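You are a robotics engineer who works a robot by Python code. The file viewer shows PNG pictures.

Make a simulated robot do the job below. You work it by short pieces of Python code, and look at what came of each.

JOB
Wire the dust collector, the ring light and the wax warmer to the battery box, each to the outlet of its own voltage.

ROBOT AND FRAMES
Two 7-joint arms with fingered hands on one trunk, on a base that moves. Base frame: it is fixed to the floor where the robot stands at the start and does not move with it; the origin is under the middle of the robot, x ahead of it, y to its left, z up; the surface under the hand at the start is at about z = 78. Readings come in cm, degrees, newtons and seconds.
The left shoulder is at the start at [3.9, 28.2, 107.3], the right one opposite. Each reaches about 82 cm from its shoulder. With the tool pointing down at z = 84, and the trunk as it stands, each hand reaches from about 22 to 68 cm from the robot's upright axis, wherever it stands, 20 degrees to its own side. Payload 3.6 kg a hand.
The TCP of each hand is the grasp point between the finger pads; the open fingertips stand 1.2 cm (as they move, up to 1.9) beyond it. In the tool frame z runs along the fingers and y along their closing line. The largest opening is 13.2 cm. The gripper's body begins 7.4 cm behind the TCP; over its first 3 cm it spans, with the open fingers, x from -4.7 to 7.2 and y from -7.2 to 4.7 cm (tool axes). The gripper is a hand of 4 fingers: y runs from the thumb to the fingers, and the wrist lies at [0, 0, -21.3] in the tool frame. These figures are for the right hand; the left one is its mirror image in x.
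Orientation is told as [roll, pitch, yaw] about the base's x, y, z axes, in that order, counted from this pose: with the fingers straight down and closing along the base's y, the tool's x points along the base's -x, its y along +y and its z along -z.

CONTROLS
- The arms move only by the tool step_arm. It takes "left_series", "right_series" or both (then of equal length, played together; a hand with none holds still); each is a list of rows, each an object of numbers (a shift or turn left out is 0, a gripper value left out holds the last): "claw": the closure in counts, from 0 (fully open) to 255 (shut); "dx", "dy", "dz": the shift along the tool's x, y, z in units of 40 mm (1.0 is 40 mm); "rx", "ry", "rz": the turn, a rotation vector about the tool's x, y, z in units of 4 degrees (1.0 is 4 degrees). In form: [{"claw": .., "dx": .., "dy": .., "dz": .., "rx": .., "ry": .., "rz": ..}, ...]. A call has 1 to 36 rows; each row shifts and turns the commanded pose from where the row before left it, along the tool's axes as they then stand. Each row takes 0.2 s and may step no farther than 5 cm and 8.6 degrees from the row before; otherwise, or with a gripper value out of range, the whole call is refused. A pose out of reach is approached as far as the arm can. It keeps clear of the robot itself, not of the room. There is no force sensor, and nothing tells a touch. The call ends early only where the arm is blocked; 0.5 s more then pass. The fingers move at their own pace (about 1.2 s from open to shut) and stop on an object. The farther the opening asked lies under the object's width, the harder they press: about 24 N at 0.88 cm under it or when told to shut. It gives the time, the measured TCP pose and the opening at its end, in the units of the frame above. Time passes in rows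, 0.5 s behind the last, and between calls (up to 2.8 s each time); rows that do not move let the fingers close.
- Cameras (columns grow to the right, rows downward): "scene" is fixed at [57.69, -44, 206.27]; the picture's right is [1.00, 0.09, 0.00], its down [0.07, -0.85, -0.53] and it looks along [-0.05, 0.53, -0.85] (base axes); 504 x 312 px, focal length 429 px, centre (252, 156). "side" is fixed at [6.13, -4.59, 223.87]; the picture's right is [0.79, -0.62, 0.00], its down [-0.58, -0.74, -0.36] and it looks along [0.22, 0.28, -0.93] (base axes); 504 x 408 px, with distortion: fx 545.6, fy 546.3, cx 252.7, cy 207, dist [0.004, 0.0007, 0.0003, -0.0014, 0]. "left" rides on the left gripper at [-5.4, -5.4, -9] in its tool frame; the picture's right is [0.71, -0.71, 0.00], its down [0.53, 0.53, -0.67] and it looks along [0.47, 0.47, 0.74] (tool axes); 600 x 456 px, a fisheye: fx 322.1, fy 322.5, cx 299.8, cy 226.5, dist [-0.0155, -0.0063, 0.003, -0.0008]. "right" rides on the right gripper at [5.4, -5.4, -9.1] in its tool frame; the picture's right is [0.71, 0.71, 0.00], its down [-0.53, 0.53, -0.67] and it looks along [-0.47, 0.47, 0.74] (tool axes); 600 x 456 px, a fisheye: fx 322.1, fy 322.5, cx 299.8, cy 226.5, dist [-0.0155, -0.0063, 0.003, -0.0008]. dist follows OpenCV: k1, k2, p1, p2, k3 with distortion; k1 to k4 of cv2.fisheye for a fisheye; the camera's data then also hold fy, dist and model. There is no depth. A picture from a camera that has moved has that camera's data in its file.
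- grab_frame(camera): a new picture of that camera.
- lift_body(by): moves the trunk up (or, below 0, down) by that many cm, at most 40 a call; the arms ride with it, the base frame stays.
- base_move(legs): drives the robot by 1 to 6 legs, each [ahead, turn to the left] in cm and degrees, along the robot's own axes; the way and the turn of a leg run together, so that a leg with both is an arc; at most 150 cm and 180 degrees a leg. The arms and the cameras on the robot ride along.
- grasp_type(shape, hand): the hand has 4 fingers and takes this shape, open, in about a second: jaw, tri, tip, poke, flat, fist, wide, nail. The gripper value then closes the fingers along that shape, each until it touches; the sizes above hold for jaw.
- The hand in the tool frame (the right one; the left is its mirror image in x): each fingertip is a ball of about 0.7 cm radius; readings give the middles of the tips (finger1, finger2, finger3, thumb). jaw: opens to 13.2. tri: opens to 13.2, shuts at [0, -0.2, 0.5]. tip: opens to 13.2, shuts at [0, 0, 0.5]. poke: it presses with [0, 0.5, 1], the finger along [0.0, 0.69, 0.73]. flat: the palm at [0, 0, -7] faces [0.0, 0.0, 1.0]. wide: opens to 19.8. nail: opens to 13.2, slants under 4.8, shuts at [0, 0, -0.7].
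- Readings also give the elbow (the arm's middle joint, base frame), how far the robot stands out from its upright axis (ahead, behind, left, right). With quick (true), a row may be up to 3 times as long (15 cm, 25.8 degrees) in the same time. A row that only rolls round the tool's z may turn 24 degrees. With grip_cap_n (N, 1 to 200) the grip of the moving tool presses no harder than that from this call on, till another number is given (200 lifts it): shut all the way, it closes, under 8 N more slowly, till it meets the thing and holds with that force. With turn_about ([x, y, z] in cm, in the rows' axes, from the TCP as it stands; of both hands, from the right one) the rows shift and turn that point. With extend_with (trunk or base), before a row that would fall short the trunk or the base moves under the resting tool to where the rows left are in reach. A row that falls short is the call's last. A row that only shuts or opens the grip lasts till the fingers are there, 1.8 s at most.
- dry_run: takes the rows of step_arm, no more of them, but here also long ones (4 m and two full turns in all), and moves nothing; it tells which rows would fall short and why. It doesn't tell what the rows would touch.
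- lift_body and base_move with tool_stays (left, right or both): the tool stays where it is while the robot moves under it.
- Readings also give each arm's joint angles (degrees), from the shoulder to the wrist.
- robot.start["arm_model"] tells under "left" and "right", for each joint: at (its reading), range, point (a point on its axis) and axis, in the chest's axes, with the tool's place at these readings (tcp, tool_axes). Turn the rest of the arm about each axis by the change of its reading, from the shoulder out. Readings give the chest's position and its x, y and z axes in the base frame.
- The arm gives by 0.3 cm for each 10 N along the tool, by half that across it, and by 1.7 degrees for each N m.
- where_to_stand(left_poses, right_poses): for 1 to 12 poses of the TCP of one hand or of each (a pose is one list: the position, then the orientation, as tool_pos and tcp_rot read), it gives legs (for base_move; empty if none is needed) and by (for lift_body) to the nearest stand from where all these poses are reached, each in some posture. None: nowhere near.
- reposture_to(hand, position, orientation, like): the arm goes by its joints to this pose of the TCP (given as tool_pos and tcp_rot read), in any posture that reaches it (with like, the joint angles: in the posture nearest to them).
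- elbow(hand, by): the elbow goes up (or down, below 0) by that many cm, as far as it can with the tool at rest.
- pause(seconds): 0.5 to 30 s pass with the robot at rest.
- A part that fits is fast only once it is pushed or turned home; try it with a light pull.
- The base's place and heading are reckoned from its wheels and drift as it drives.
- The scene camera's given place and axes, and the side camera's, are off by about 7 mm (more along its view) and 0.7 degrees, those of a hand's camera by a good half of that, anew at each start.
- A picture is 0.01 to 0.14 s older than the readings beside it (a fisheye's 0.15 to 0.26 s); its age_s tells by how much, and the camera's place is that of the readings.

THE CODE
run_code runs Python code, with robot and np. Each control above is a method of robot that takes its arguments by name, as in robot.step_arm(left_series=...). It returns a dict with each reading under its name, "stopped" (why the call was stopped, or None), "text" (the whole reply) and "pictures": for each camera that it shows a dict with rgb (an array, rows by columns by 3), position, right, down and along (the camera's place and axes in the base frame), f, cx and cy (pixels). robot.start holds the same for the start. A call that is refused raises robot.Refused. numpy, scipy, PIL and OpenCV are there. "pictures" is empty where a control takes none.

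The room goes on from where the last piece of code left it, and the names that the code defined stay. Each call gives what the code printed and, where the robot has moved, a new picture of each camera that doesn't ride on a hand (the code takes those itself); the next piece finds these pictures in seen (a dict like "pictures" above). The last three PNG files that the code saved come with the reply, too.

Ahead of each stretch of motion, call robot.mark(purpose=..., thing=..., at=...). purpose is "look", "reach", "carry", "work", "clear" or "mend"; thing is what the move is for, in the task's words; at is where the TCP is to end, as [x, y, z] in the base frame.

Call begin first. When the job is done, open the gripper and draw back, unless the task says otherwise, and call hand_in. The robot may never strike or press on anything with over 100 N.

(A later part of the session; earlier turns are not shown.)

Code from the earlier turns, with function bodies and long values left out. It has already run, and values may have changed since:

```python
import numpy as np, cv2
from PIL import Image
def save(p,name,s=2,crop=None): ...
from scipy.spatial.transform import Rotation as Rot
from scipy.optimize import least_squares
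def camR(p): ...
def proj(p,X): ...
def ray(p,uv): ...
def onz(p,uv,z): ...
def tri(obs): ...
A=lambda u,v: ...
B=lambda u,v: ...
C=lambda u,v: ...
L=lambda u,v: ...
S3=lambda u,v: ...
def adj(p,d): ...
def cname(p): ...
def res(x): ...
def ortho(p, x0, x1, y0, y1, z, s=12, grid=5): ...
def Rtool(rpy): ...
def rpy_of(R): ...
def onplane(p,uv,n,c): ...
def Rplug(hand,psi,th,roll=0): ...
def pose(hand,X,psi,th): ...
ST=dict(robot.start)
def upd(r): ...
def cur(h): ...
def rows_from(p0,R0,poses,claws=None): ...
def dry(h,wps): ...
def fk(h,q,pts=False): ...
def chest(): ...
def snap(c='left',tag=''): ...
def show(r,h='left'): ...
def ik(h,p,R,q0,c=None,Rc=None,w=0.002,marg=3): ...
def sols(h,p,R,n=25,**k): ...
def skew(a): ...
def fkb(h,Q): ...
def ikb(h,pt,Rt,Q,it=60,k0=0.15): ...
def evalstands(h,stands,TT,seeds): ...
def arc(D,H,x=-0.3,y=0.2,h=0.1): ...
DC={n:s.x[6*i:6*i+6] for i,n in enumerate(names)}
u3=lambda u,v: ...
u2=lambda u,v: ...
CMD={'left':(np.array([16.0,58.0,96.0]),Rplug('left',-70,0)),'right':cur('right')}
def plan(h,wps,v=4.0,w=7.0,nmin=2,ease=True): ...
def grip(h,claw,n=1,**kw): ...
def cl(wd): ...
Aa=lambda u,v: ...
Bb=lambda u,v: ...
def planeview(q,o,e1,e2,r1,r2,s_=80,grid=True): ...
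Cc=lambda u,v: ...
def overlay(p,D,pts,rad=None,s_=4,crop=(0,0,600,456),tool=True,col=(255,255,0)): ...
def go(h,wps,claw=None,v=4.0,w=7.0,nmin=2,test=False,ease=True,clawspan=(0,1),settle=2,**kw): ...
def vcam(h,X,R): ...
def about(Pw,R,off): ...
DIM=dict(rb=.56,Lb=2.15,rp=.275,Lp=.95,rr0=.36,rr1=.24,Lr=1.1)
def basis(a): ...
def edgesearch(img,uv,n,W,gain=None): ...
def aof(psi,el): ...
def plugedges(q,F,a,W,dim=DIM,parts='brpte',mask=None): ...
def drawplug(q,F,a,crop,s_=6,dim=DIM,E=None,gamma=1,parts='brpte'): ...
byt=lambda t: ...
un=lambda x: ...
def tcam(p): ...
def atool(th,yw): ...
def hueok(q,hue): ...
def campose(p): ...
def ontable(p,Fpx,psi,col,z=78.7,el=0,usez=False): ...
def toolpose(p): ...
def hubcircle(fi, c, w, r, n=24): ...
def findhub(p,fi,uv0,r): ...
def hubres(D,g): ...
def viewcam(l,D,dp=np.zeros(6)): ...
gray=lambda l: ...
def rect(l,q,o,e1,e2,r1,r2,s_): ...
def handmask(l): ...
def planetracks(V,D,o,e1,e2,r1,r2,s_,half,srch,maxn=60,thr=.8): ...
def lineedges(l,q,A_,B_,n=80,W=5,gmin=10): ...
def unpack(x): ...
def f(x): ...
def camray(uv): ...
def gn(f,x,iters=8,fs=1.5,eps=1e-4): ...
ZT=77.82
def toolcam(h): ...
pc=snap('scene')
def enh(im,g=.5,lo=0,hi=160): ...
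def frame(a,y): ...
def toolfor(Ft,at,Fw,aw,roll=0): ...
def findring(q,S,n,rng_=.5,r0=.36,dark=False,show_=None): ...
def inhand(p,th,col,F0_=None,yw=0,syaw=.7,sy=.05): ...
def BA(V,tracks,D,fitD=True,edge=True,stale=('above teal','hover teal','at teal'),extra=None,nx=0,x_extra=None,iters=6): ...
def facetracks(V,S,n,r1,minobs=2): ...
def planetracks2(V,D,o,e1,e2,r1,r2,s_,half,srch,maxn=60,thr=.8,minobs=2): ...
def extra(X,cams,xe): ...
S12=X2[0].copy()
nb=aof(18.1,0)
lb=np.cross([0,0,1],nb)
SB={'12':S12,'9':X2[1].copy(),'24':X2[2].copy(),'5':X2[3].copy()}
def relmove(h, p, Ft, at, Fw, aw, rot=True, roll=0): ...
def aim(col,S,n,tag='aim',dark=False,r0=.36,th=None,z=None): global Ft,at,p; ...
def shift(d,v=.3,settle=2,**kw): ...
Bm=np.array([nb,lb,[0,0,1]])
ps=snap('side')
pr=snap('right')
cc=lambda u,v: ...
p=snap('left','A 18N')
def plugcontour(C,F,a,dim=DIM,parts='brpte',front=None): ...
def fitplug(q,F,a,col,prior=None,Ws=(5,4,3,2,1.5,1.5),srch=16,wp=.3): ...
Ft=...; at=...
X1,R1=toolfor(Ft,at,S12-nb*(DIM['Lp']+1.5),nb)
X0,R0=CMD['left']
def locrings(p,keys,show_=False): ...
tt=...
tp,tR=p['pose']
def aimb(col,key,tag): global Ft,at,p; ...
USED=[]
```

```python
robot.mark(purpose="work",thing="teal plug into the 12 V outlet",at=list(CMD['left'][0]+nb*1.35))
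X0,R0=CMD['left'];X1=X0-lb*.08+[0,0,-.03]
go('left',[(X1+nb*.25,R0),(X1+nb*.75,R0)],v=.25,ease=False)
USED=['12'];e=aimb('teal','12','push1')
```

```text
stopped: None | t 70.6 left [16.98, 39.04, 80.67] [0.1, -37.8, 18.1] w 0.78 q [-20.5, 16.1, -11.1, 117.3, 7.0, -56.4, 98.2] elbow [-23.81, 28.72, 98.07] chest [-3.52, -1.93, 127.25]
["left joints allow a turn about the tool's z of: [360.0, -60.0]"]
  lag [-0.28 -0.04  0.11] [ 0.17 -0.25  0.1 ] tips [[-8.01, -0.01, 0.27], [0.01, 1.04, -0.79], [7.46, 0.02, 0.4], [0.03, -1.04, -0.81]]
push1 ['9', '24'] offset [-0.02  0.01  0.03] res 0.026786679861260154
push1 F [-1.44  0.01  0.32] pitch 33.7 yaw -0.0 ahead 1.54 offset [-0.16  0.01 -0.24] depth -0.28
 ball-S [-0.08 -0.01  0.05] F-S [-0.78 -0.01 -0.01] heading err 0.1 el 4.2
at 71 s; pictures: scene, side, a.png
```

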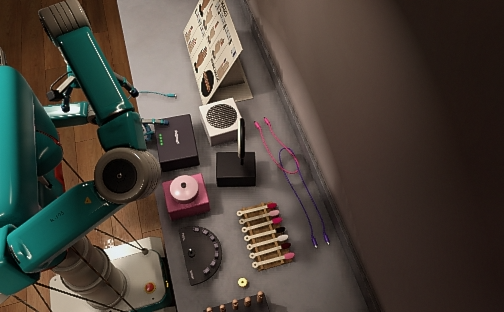

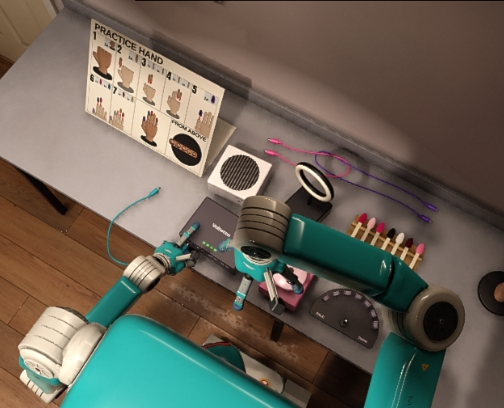

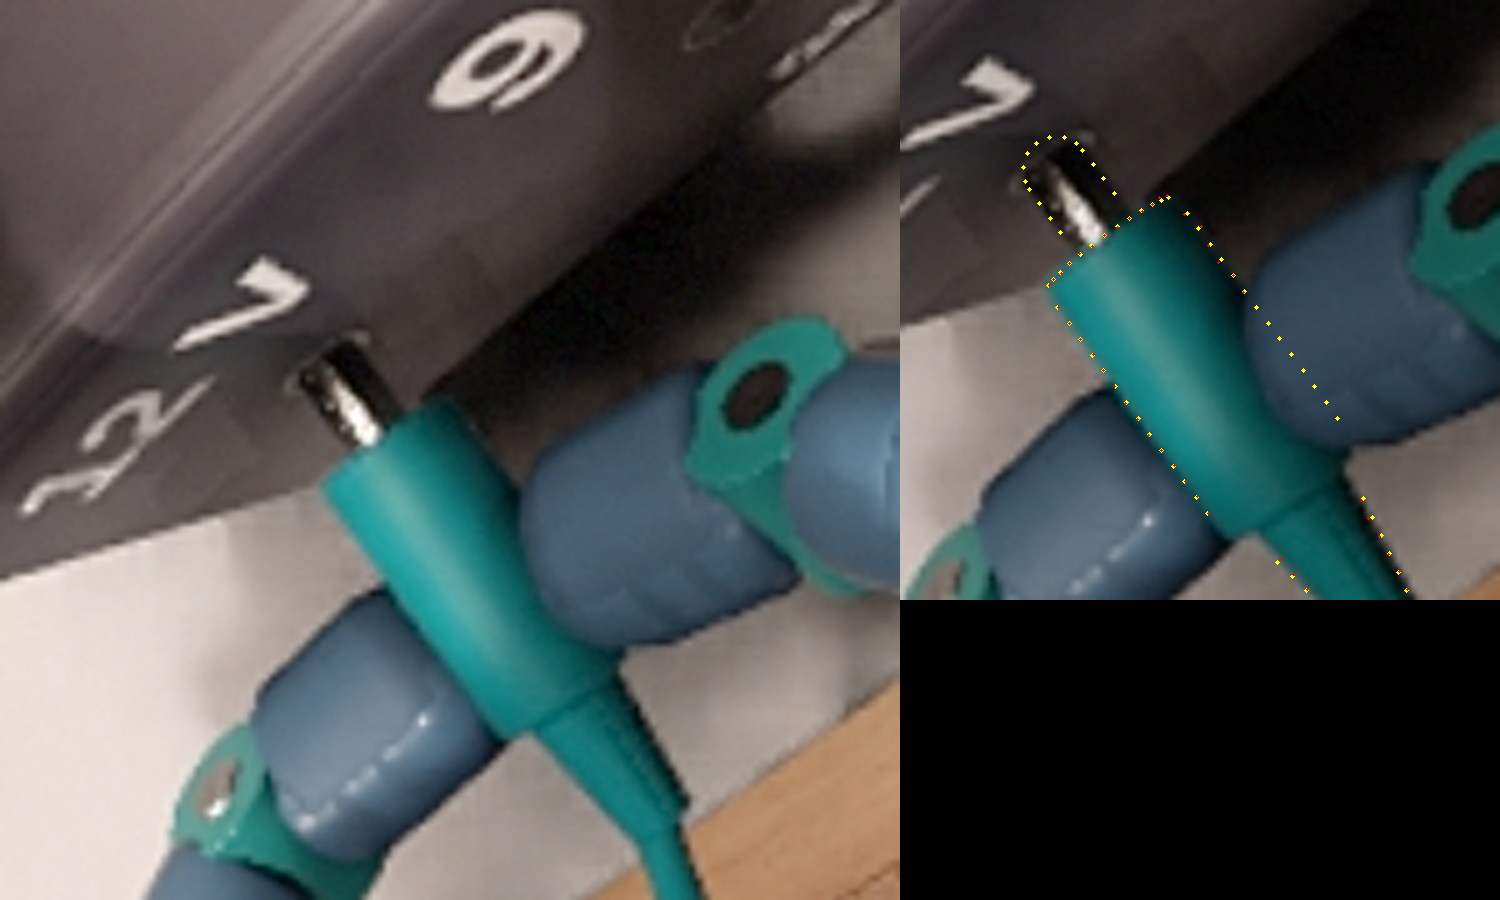

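```python
def mouth(p,S,n,s_=24,half=20):
    q=viewcam(p,DC['left']);c=np.round(proj(q,S)[0]).astype(int);x0,y0=c-half
    im=cv2.resize(enh(p['rgb'][y0:y0+2*half,x0:x0+2*half],.6,0,110),None,fx=s_,fy=s_,interpolation=cv2.INTER_CUBIC);im2=im.copy();l=np.cross([0,0,1],n)
    for r_,col in((.36,(255,255,0)),(.25,(255,0,0))):
        for t in np.linspace(0,2*np.pi,24,endpoint=False):
            uv=proj(q,S+r_*(np.cos(t)*l+np.sin(t)*np.array([0,0,1])))[0];cv2.circle(im2,tuple(int(v) for v in (uv+.5-[x0,y0])*s_),3,col,-1)
    return np.hstack([im,im2])
tt=locrings(p,['9','24']);a_=mouth(p,S12+tt,nb,18);pp=byt('in half');tt=locrings(pp,['9','24']);b_=mouth(pp,S12+tt,nb,18)
Image.fromarray(np.vstack([a_,b_])).save('a.png')
```

```text
push1 ['9', '24'] offset [-0.02  0.01  0.03] res 0.026786679861260154
in half ['9', '24'] offset [-0.01 -0.01  0.01] res 0.0015250610867099113
at 71 s; pictures: a.png
```

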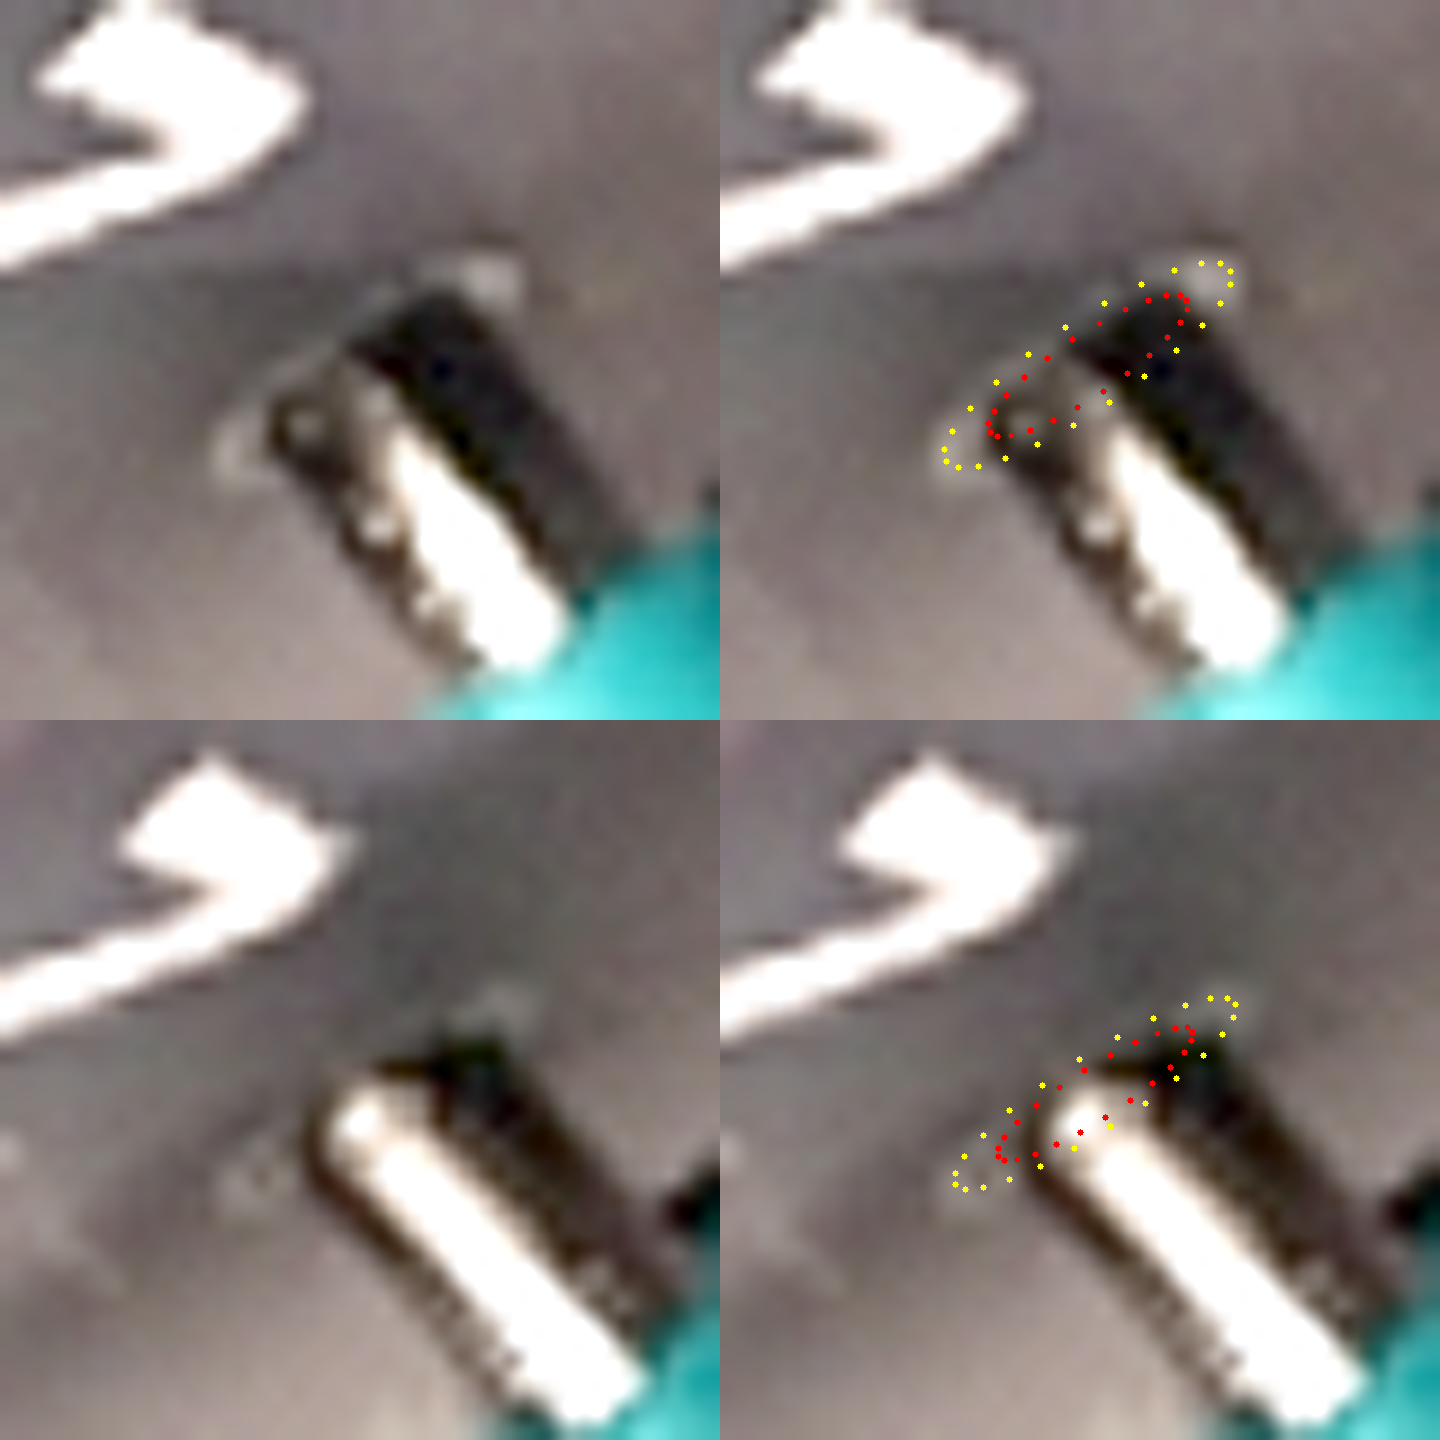

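```python
X0,R0=CMD['left']
go('left',[(X0+nb*.1+[0,0,.1],R0),(X0+nb*.45+[0,0,.13],R0)],v=.15,ease=False)
e=aimb('teal','12','push2')
```

```text
stopped: None | t 72.2 left [17.14, 39.13, 80.71] [0.0, -37.7, 18.1] w 0.85 q [-19.8, 16.0, -11.0, 117.0, 7.1, -57.2, 98.1] elbow [-23.42, 28.86, 98.56] chest [-3.58, -1.94, 127.4]
["left joints allow a turn about the tool's z of: [360.0, -60.0]"]
  lag [-0.55 -0.09  0.02] [ 0.06 -0.18  0.04] tips [[-8.01, -0.01, 0.27], [0.01, 1.04, -0.79], [7.46, 0.02, 0.4], [0.03, -1.04, -0.81]]
push2 ['9', '24'] offset [ 0.   -0.   -0.04] res 0.035860508978927896
push2 F [-1.39  0.    0.29] pitch 35.1 yaw -0.0 ahead 1.47 offset [-0.18  0.   -0.26] depth -0.32
 ball-S [ 0.13 -0.01  0.07] F-S [-0.58 -0.01  0.04] heading err 0.0 el 2.6
at 72 s; pictures: scene, side, a.png
```

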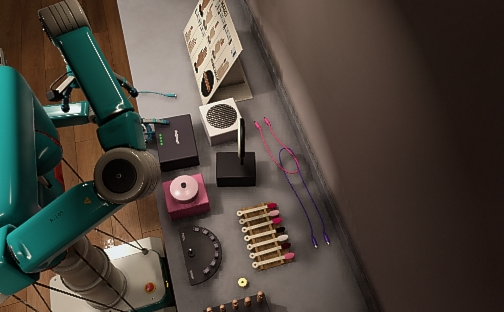

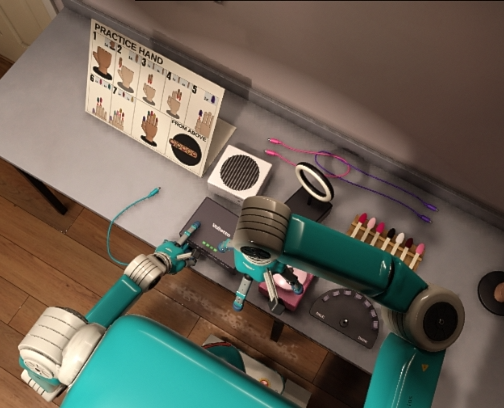

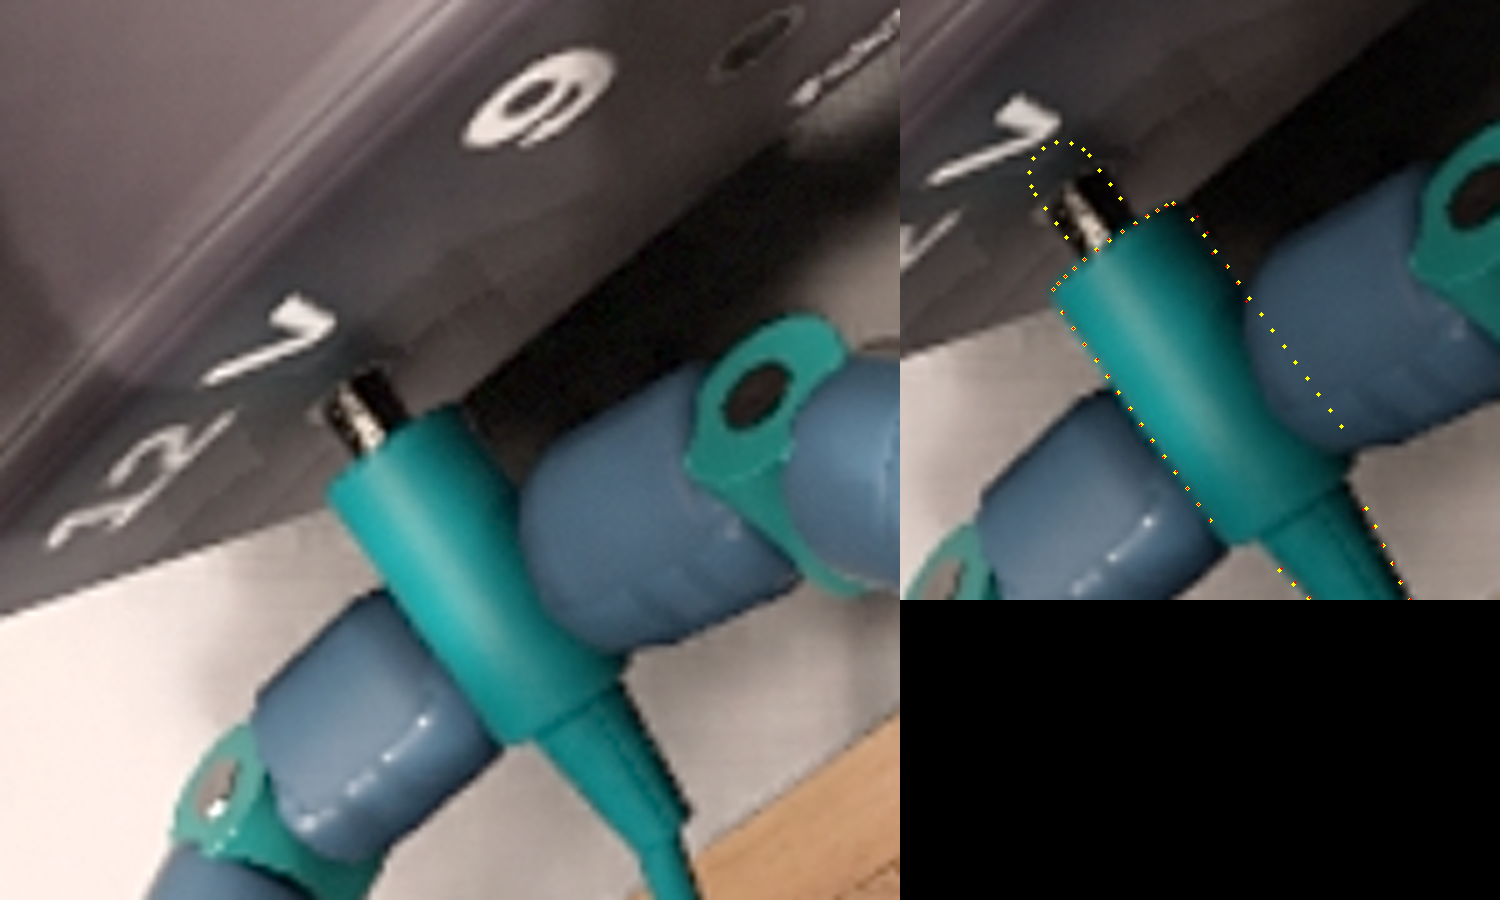

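```python
X0,R0=CMD['left']
go('left',[(X0+nb*.6+[0,0,.04],R0)],v=.15,ease=False)
e=aimb('teal','12','push3')
```

```text
stopped: None | t 73.7 left [17.49, 39.35, 80.66] [0.2, -37.5, 18.1] w 0.87 q [-18.7, 15.9, -10.8, 116.4, 7.2, -57.7, 98.1] elbow [-22.87, 28.9, 98.18] chest [-3.59, -1.93, 127.4]
["left joints allow a turn about the tool's z of: [360.0, -60.0]"]
  lag [-0.77 -0.06 -0.07] [0.15 0.06 0.16] tips [[-8.01, -0.01, 0.27], [0.01, 1.04, -0.79], [7.46, 0.02, 0.4], [0.03, -1.04, -0.81]]
push3 ['9', '24'] offset [ 0.22  0.04 -0.88] res 3.048400215177935
push3 F [-1.41  0.01  0.19] pitch 33.1 yaw 0.0 ahead 1.45 offset [-0.19  0.01 -0.3 ] depth -0.36
 ball-S [0.38 0.09 1.03] F-S [-0.33  0.08  0.98] heading err 0.2 el 4.4
at 74 s; pictures: scene, side, a.png
```

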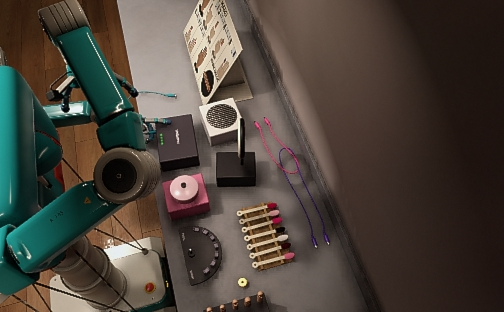

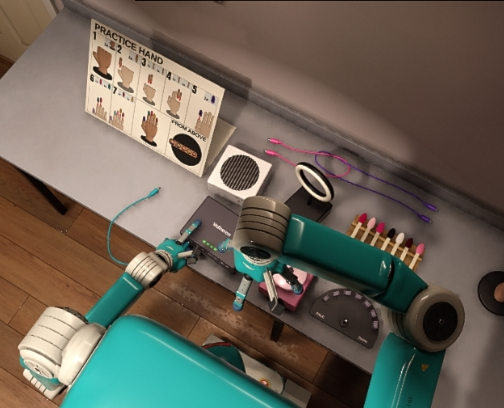

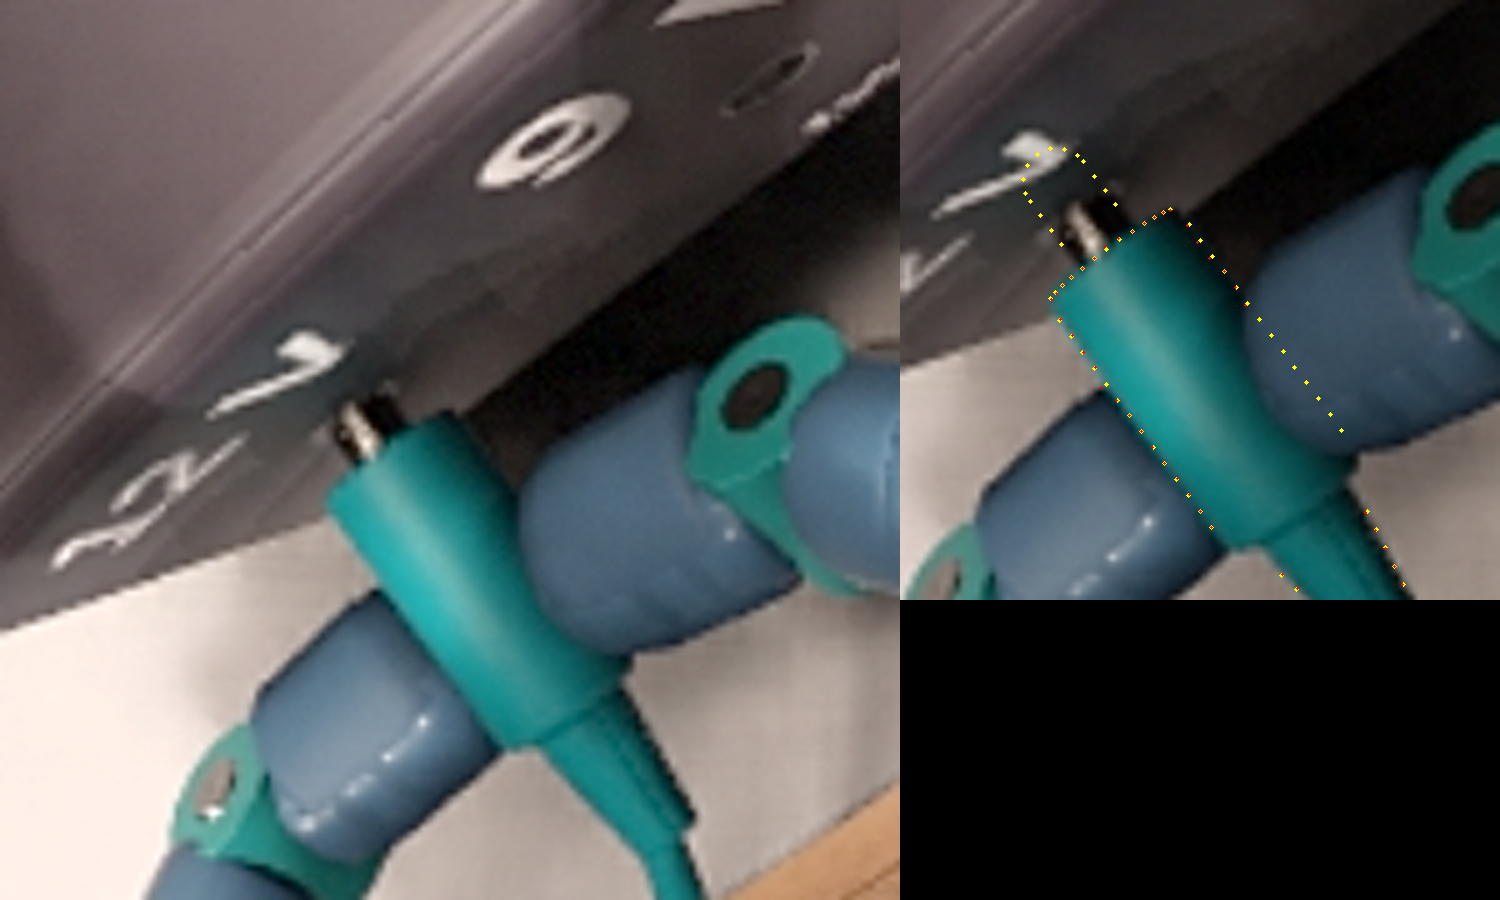

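```python
ps2=snap('side');pc2=snap('scene');pr2=snap('right')
def cmp(a,b,crop,s_=6):
    A_=cv2.cvtColor(a['rgb'],cv2.COLOR_RGB2GRAY).astype(float);B_=cv2.cvtColor(b['rgb'],cv2.COLOR_RGB2GRAY).astype(float);B_*=np.median(A_)/np.median(B_)
    im=np.clip(np.stack([A_,B_,B_],-1)*1.4,0,255).astype(np.uint8)[crop[1]:crop[3],crop[0]:crop[2]]
    return cv2.resize(im,None,fx=s_,fy=s_,interpolation=cv2.INTER_CUBIC)
Image.fromarray(np.hstack([cmp(ps,ps2,(165,180,275,290)),cmp(pc,pc2,(130,90,240,200))])).save('a.png')
Image.fromarray(cmp(pr,pr2,(250,80,380,210),7)).save('b.png');save(enh(p['rgb'],.7,0,200),'left.png',2)
```

```text
at 74 s; pictures: a.png, b.png, left.png
```

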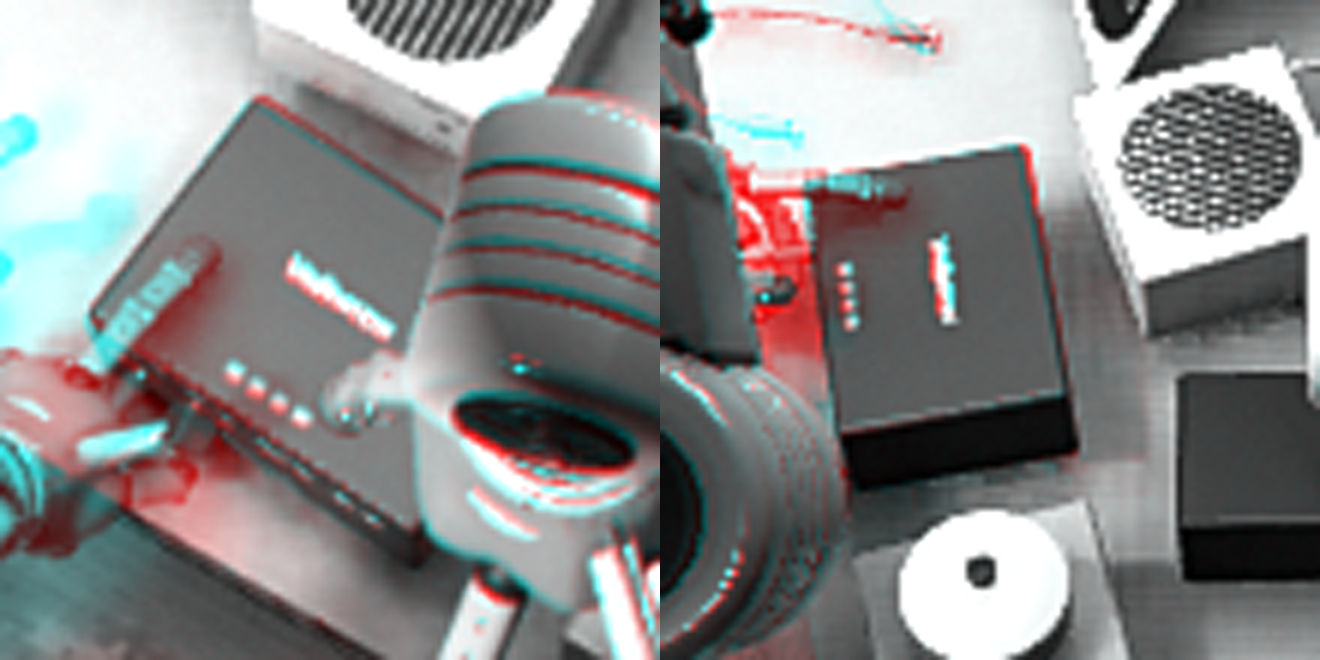

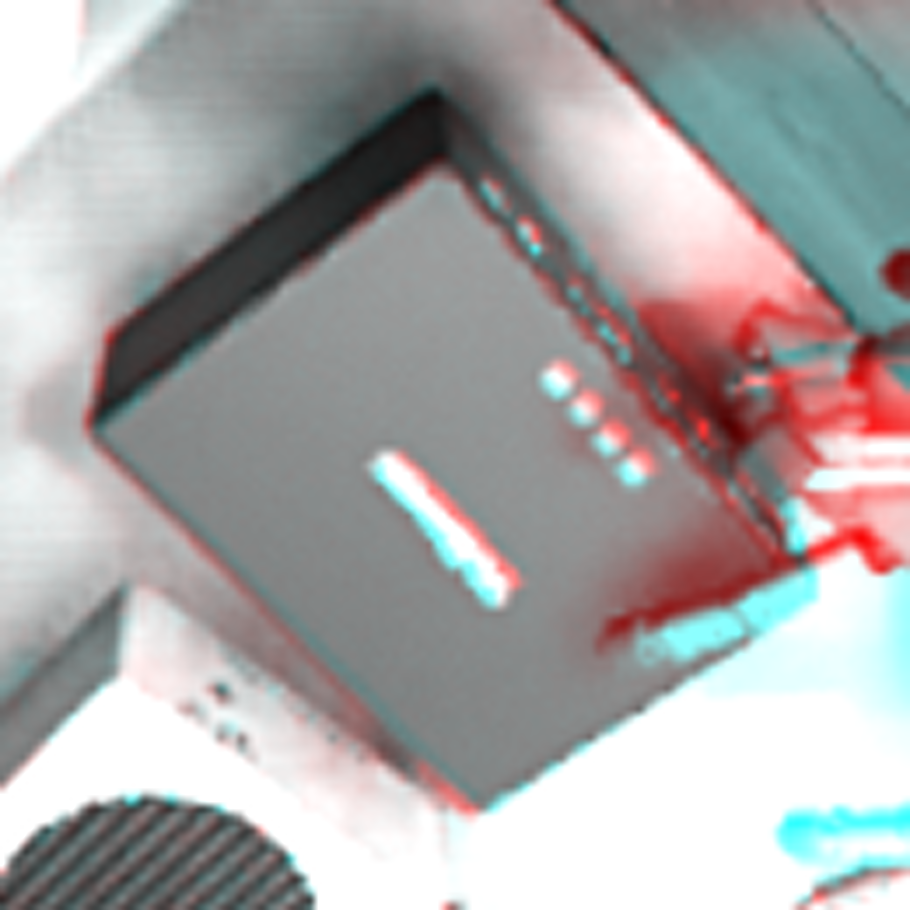

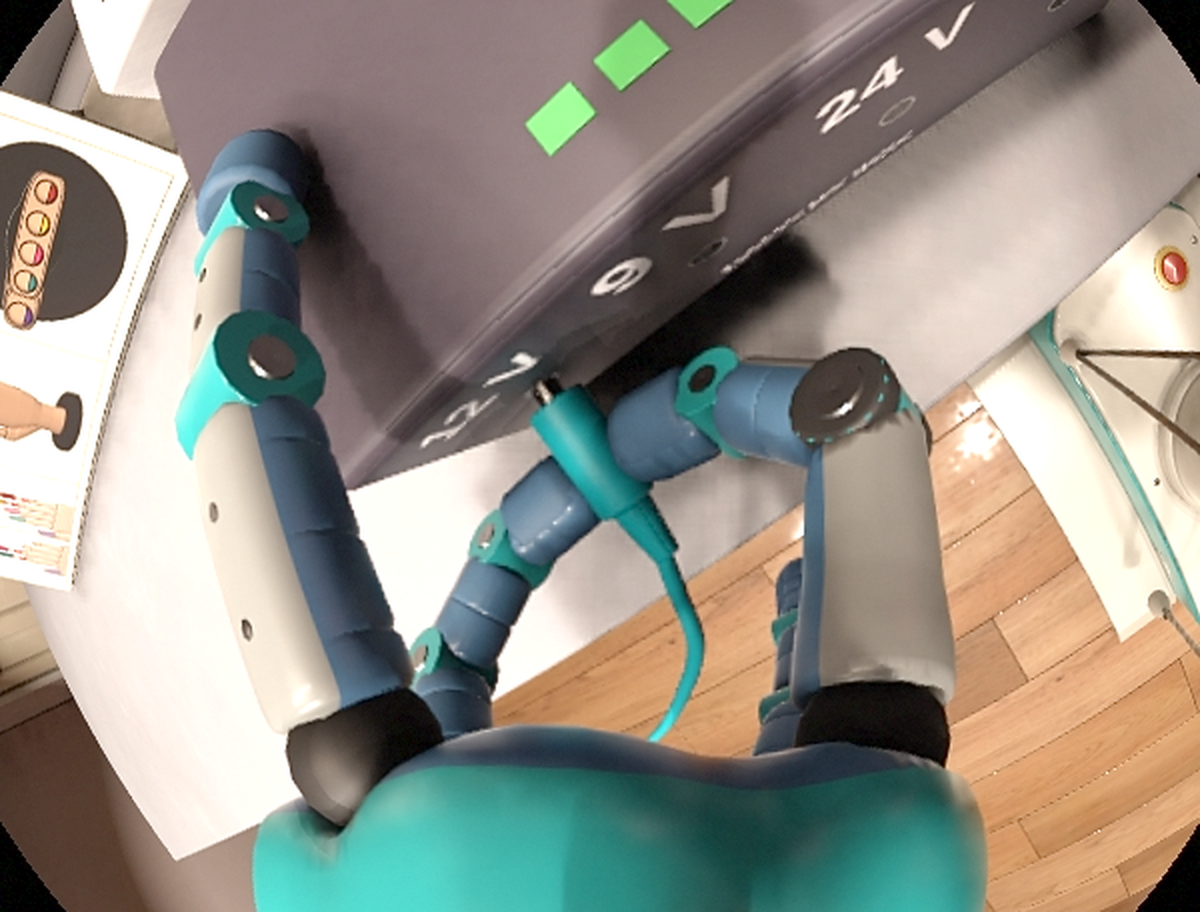

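```python
def batpose(p,obs,x0=np.zeros(4)):
    q=viewcam(p,DC['left'])
    def mv(X,x): return S12+Rot.from_euler('z',x[3],degrees=True).apply(X-S12)+x[:3]
    s=least_squares(lambda x:np.concatenate([(proj(q,mv(X,x))[0]-uv)/.3 for X,uv in obs]+[[x[2]/.06]]),x0);return s.x,np.abs(s.fun).max(),mv
def leds(p,pred=None):
    im=p['rgb'].astype(int);m=((im[...,1]-im[...,0]>45)&(im[...,1]-im[...,2]>45)).astype(np.uint8);n,lab,st,ce=cv2.connectedComponentsWithStats(m)
    return [ce[i] for i in range(1,n) if st[i,4]>40 and st[i,0]>1 and st[i,1]>1]
# LED places from the earlier, unmoved views
qq=viewcam(byt('bat view'),DC['left']);qq['position']=qq['position']-locrings(byt('bat view'),list(SB))
LED=sorted([onz(qq,u,ZT+6.42) for u in leds(byt('bat view'))],key=lambda X:-X@lb);print([Bm@(X-S12) for X in LED])
for t in ['aim2','push1','push2','push3']:
    pp=byt(t);q=viewcam(pp,DC['left']);obs=[]
    for u in leds(pp):
        X=min(LED,key=lambda X:np.linalg.norm(proj(q,X)[0]-u));obs.append((X,u))
    x,e_,mv=batpose(pp,obs)
    for k in ['9','24']:
        uv,r_,o=findring(q,mv(SB[k],x),aof(18.1+x[3],0),rng_=.3);obs.append((SB[k],uv))
    x,e_,mv=batpose(pp,obs);n_=aof(18.1+x[3],0);S_=mv(S12,x);B_=np.array([n_,np.cross([0,0,1],n_),[0,0,1]])
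    tp,tR=pp['pose'];yc=(pp['tips'][1,1]+pp['tips'][3,1])/2
    F_,a_,E,_=fitplug(q,tp+tR@Ft,tR@at,'teal',None if t=='aim2' else lambda F,a:list((B_@(F-a*((F-S_)@n_)/(a@n_)-S_))[1:]/.02)+[((tR.T@(F-a*1.5-tp))[1]-yc)/.03],wp=0)
    v=(S_-q['position']);v/=np.linalg.norm(v);w_=np.cross(v,n_);w_/=np.linalg.norm(w_)
    print(t,len(obs),'box',Bm@x[:3],'yaw %.2f'%x[3],'res %.1f'%e_,'F',B_@(F_-S_),'a deg',np.degrees(B_@a_)[1:],'image-plane angle %.2f'%np.degrees(a_@w_),B_@w_,'tcp',B_@(tp-S_))
```

```text
bat view ['12', '9', '24', '5'] offset [ 0.   -0.03 -0.06] res 0.1878315349453601
[array([ 2.32, -3.74,  2.93]), array([ 2.31, -5.01,  2.93]), array([ 2.31, -6.28,  2.93]), array([ 2.31, -7.53,  2.93])]
aim2 3 box [-0.29 -0.42 -0.1 ] yaw 2.38 res 8.2 F [-0.96  0.74 -0.02] a deg [-1.45 -0.09] image-plane angle 1.35 [ 0.   -0.9  -0.43] tcp [-2.36  0.73 -0.44]
push1 3 box [ 0.05 -0.25 -0.37] yaw -1.01 res 8.7 F [-0.89  0.38  0.1 ] a deg [ 6.42 -5.91] image-plane angle -2.97 [ 0.   -0.89 -0.46] tcp [-2.19  0.2  -0.24]
push2 4 box [-0.2  -0.39 -0.34] yaw 1.17 res 19.0 F [-0.38  0.55  0.05] a deg [ 3.16 -5.48] image-plane angle -0.40 [ 0.   -0.9  -0.44] tcp [-1.64  0.42 -0.28]
push3 4 box [ 0.11 -0.09 -0.  ] yaw -2.47 res 7.6 F [-0.24  0.26  0.  ] a deg [4.21 1.1 ] image-plane angle -4.22 [-0.   -0.88 -0.48] tcp [-1.47  0.15 -0.6 ]
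at 74 s; pictures: none, as the robot has not moved
```

```python
def relcam(t,keys=('12','9','24','5')):
    pp=byt(t);qq=viewcam(pp,DC['left']);qq['position']=qq['position']-locrings(pp,list(keys));return pp,qq
VV=[relcam('bat view'),relcam('above A'),relcam('aim2'),relcam('aim'),relcam('push1',('9','24')),relcam('push2',('9','24'))]
L2=[]
for X in LED:
    obs=[]
    for pp,qq in VV:
        for u in leds(pp):
            if np.linalg.norm(proj(qq,X)[0]-u)<12: obs.append((qq,u))
    X2_,e_=tri(obs) if len(obs)>1 else (X,None);L2.append(X2_);print(Bm@(X2_-S12),e_)
```

```text
bat view ['12', '9', '24', '5'] offset [ 0.   -0.03 -0.06] res 0.1878315349453601
above A ['12', '9', '24'] offset [0.05 0.04 0.13] res 0.19976251311770454
aim2 ['12', '9', '24'] offset [-0.02  0.09  0.02] res 0.1119988351767347
aim ['12', '9', '24'] offset [ 0.05 -0.01  0.09] res 0.12639642014477204
push1 ['9', '24'] offset [-0.02  0.01  0.03] res 0.026786679861260154
push2 ['9', '24'] offset [ 0.   -0.   -0.04] res 0.035860508978927896
[ 2.32 -3.74  2.93] None
[ 2.31 -5.01  2.93] None
[ 2.31 -6.28  2.93] None
[ 2.31 -7.53  2.93] None
at 74 s; pictures: none, as the robot has not moved
```

```python
for pp,qq in VV+[(byt('push3'),viewcam(byt('push3'),DC['left']))]: print(pp['tag'],np.round(leds(pp),1).tolist(),proj(qq,LED).round(1).tolist())
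```

```text
bat view [[208.2, 80.1], [194.2, 97.4], [181.2, 114.1], [169.4, 129.9]] [[169.4, 129.9], [181.2, 114.1], [194.2, 97.4], [208.2, 80.1]]
above A [[195.2, 39.8], [183.1, 70.3]] [[180.1, 82.3], [191.7, 51.6], [204.2, 21.7], [217.2, -6.3]]
aim2 [[262.6, 28.9]] [[250.0, 34.4], [280.7, 3.9], [313.3, -25.5], [346.1, -52.1]]
aim [[270.7, 38.2]] [[258.7, 42.6], [288.7, 13.8], [320.4, -14.1], [352.3, -39.6]]
push1 [[268.2, 43.9]] [[254.8, 48.4], [286.6, 17.1], [320.4, -13.3], [354.5, -40.9]]
push2 [[308.8, 18.9], [275.1, 51.0]] [[261.2, 54.4], [293.5, 23.0], [327.8, -7.4], [362.3, -35.2]]
push3 [[315.1, 27.0], [279.8, 58.8]] [[273.2, 62.6], [307.0, 30.6], [342.8, -0.3], [378.4, -28.4]]
at 74 s; pictures: none, as the robot has not moved
```

```python
def ledsS(pp): return sorted(leds(pp),key=lambda u:-u[1])
L2=[]
for i in range(2):
    obs=[(qq,ledsS(pp)[i]) for pp,qq in VV if len(ledsS(pp))>i];X2_,e_=tri(obs);L2.append(X2_);print(Bm@(X2_-S12),e_)
ZTOP=L2[0][2];print('top',ZTOP-ZT)
LED=[onz(VV[0][1],u,ZTOP) for u in ledsS(VV[0][0])]
def measure(t,col='teal',key='12',rk=('9','24'),free=False,x0=np.zeros(4)):
    pp=byt(t);q=viewcam(pp,DC['left']);obs=[(X,u) for X,u in zip(LED,ledsS(pp))]
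    x=x0
    _,_,mv=batpose(pp,obs)
    if len(obs)>1: x,e_,mv=batpose(pp,obs)
    for k in rk:
        uv,r_,o=findring(q,mv(SB[k],x),aof(18.1+x[3],0),rng_=.3);obs.append((SB[k],uv))
    x,e_,mv=batpose(pp,obs);n_=aof(18.1+x[3],0);S_=mv(SB[key],x);B_=np.array([n_,np.cross([0,0,1],n_),[0,0,1]])
    tp,tR=pp['pose'];yc=(pp['tips'][1,1]+pp['tips'][3,1])/2
    F_,a_,E,_=fitplug(q,tp+tR@Ft,tR@at,col,lambda F,a:([] if free else list((B_@(F-a*((F-S_)@n_)/(a@n_)-S_))[1:]/.02))+[((tR.T@(F-a*1.5-tp))[1]-yc)/.03],wp=0)
    v=(S_-q['position']);v/=np.linalg.norm(v);w_=np.cross(v,n_);w_/=np.linalg.norm(w_)
    print(t,len(obs),'box',Bm@x[:3],'yaw %.2f'%x[3],'res %.1f'%e_,'F',B_@(F_-S_),'a deg',np.degrees(B_@a_)[1:],'image-plane angle %.2f'%np.degrees(a_@w_),'tcp',B_@(tp-S_))
    return x
for t in ['aim2','push1','push2','push3']: measure(t,free=t=='aim2')
```

```text
[ 1.74 -4.22  3.42] [[-0.0, -0.0], [-0.1, 0.2], [-0.1, 0.1], [0.2, -0.2], [-0.0, 0.2], [0.3, -0.2]]
[ 1.75 -5.42  3.41] [[-0.0, -0.1], [-0.1, 0.2], [0.4, -0.0]]
top 6.909675749450656
aim2 3 box [-0.01  0.08  0.02] yaw -0.04 res 0.3 F [-1.3   0.12 -0.01] a deg [0.81 0.09] image-plane angle -0.76 tcp [-2.67  0.13 -0.56]
push1 3 box [-0.02  0.01  0.03] yaw -0.05 res 0.6 F [-0.79 -0.   -0.05] a deg [0.31 3.52] image-plane angle -1.99 tcp [-2.12 -0.02 -0.64]
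push2 4 box [-0.02  0.   -0.01] yaw 0.12 res 1.2 F [-0.56  0.   -0.02] a deg [0.24 1.82] image-plane angle -1.09 tcp [-1.83 -0.01 -0.61]
push3 4 box [ 0.33  0.21 -0.01] yaw -1.37 res 0.8 F [-0.45 -0.03 -0.01] a deg [3.59 0.79] image-plane angle -3.51 tcp [-1.68 -0.13 -0.6 ]
at 74 s; pictures: none, as the robot has not moved
```

```python
c,Rc=chest();print(ST['chest axes'],ST['robot x, y, heading'])
dat={'pre12':([-23.2,24.3,-16.9,119.7,2.5,-51.8,111.2],[-3.37,-1.88,127.22]),'aim':([-20.1,24.5,-17.2,119.0,4.1,-54.0,110.3],[-3.38,-1.88,127.21]),'in half':([-18.4,24.1,-17.0,117.9,4.5,-54.6,110.0],[-3.37,-1.87,127.21]),
'pre12b':([-23.7,16.3,-10.9,119.9,7.1,-56.1,97.3],[-3.41,-1.95,127.35]),
'aim2':([-21.5,16.5,-11.1,118.1,7.2,-56.1,98.2],[-3.44,-1.95,127.36]),'push1':([-20.5,16.1,-11.1,117.3,7.0,-56.4,98.2],[-3.52,-1.93,127.25]),'push2':([-19.8,16.0,-11.0,117.0,7.1,-57.2,98.1],[-3.58,-1.94,127.4]),'push3':([-18.7,15.9,-10.8,116.4,7.2,-57.7,98.1],[-3.59,-1.93,127.4])}
for t,(q_,c_) in dat.items():
    pp,R=fk('left',q_);X=np.array(c_)+Rc@pp;tp,tR=byt(t)['pose'];print(t,'fk',Bm@(X-S12),'meas',Bm@(tp-S12),'diff(tool)',tR.T@(tp-X),Rot.from_matrix(tR@(Rc@R).T).as_rotvec(degrees=True))
print('cmd',Bm@(CMD['left'][0]-S12))
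```

```text
[[0.924, 0.3823, -0.0033], [-0.3823, 0.924, -0.0001], [0.003, 0.0013, 1.0]] [-3.83, -1.96, 22.4]
pre12 fk [-4.    0.43 -0.41] meas [-4.04  0.36 -0.62] diff(tool) [ 0.16 -0.06  0.13] [ 0.02  0.1  -0.02]
aim fk [-2.44  0.03  0.04] meas [-2.47 -0.03 -0.13] diff(tool) [ 0.13 -0.05  0.11] [-0.13  0.16  0.04]
in half fk [-1.41  0.06  0.09] meas [-1.5  -0.05 -0.17] diff(tool) [ 0.23 -0.11  0.14] [-0.17  0.14  0.  ]
pre12b fk [-3.9   0.07 -0.19] meas [-3.92  0.03 -0.37] diff(tool) [ 0.12 -0.04  0.13] [-0.1   0.07  0.05]
aim2 fk [-2.68  0.1  -0.36] meas [-2.68  0.21 -0.54] diff(tool) [0.11 0.12 0.14] [0.08 0.17 0.01]
push1 fk [-2.18  0.04 -0.56] meas [-2.14 -0.01 -0.61] diff(tool) [-0.   -0.05  0.07] [0.03 0.13 0.  ]
push2 fk [-1.96  0.07 -0.4 ] meas [-1.85 -0.01 -0.62] diff(tool) [ 0.05 -0.07  0.24] [-0.04 -0.1   0.01]
push3 fk [-1.33  0.17 -0.31] meas [-1.35  0.12 -0.61] diff(tool) [ 0.2  -0.05  0.23] [-0.03  0.1   0.04]
cmd [-0.71 -0.05 -0.58]
at 74 s; pictures: none, as the robot has not moved
```

```python
import inspect
pl=snap('left','c1');pr=snap('right','c1r');ps=snap('scene','c1s');pd=snap('side','c1d')
save(pl,'a.png',2);save(pr,'b.png',2);save(ps,'c.png',2.5)
for k in ST:
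    if k not in('arm_model','pictures','text'): print(k,ST[k])
print(CMD['left'][0],rpy_of(CMD['left'][1]),Ft,at)
```

```text
stopped None
clock 73.7
left_tool_pos [17.49, 39.35, 80.66]
left_tcp_rot [0.2, -37.5, 18.1]
left_grip_width 0.87
left_shape nail
left_fingertips [[-8.01, -0.01, 0.27], [0.01, 1.04, -0.79], [7.46, 0.02, 0.4], [0.03, -1.04, -0.81]]
left_joint angles [-18.7, 15.9, -10.8, 116.4, 7.2, -57.7, 98.1]
left_elbow [-22.87, 28.9, 98.18]
right_tool_pos [21.37, 12.43, 132.44]
right_tcp_rot [-0.1, 0.0, 22.5]
right_grip_width 13.18
right_shape jaw
right_fingertips [[7.25, -0.01, 0.52], [-0.02, 7.25, 0.49], [-7.15, -0.02, 0.55], [-0.03, -7.29, 0.47]]
right_joint angles [109.0, 16.2, -44.8, 90.0, 109.6, -115.4, 15.5]
right_elbow [34.91, -8.92, 140.74]
trunk travel left (down, up) [-55.0, 12.6]
robot x, y, heading [-3.83, -1.96, 22.4]
stands out [42.8, 26.0, 42.1, 34.7]
chest position [-3.59, -1.93, 127.4]
chest axes [[0.924, 0.3823, -0.0033], [-0.3823, 0.924, -0.0001], [0.003, 0.0013, 1.0]]
taken 
left joints allow a turn about the tool's z of [360.0, -60.0]
[18.26 39.41 80.73] [  0.   -37.51  18.06] [-1.41  0.01  0.19] [-0.84  0.    0.55]
at 74 s; pictures: a.png, b.png, c.png
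```

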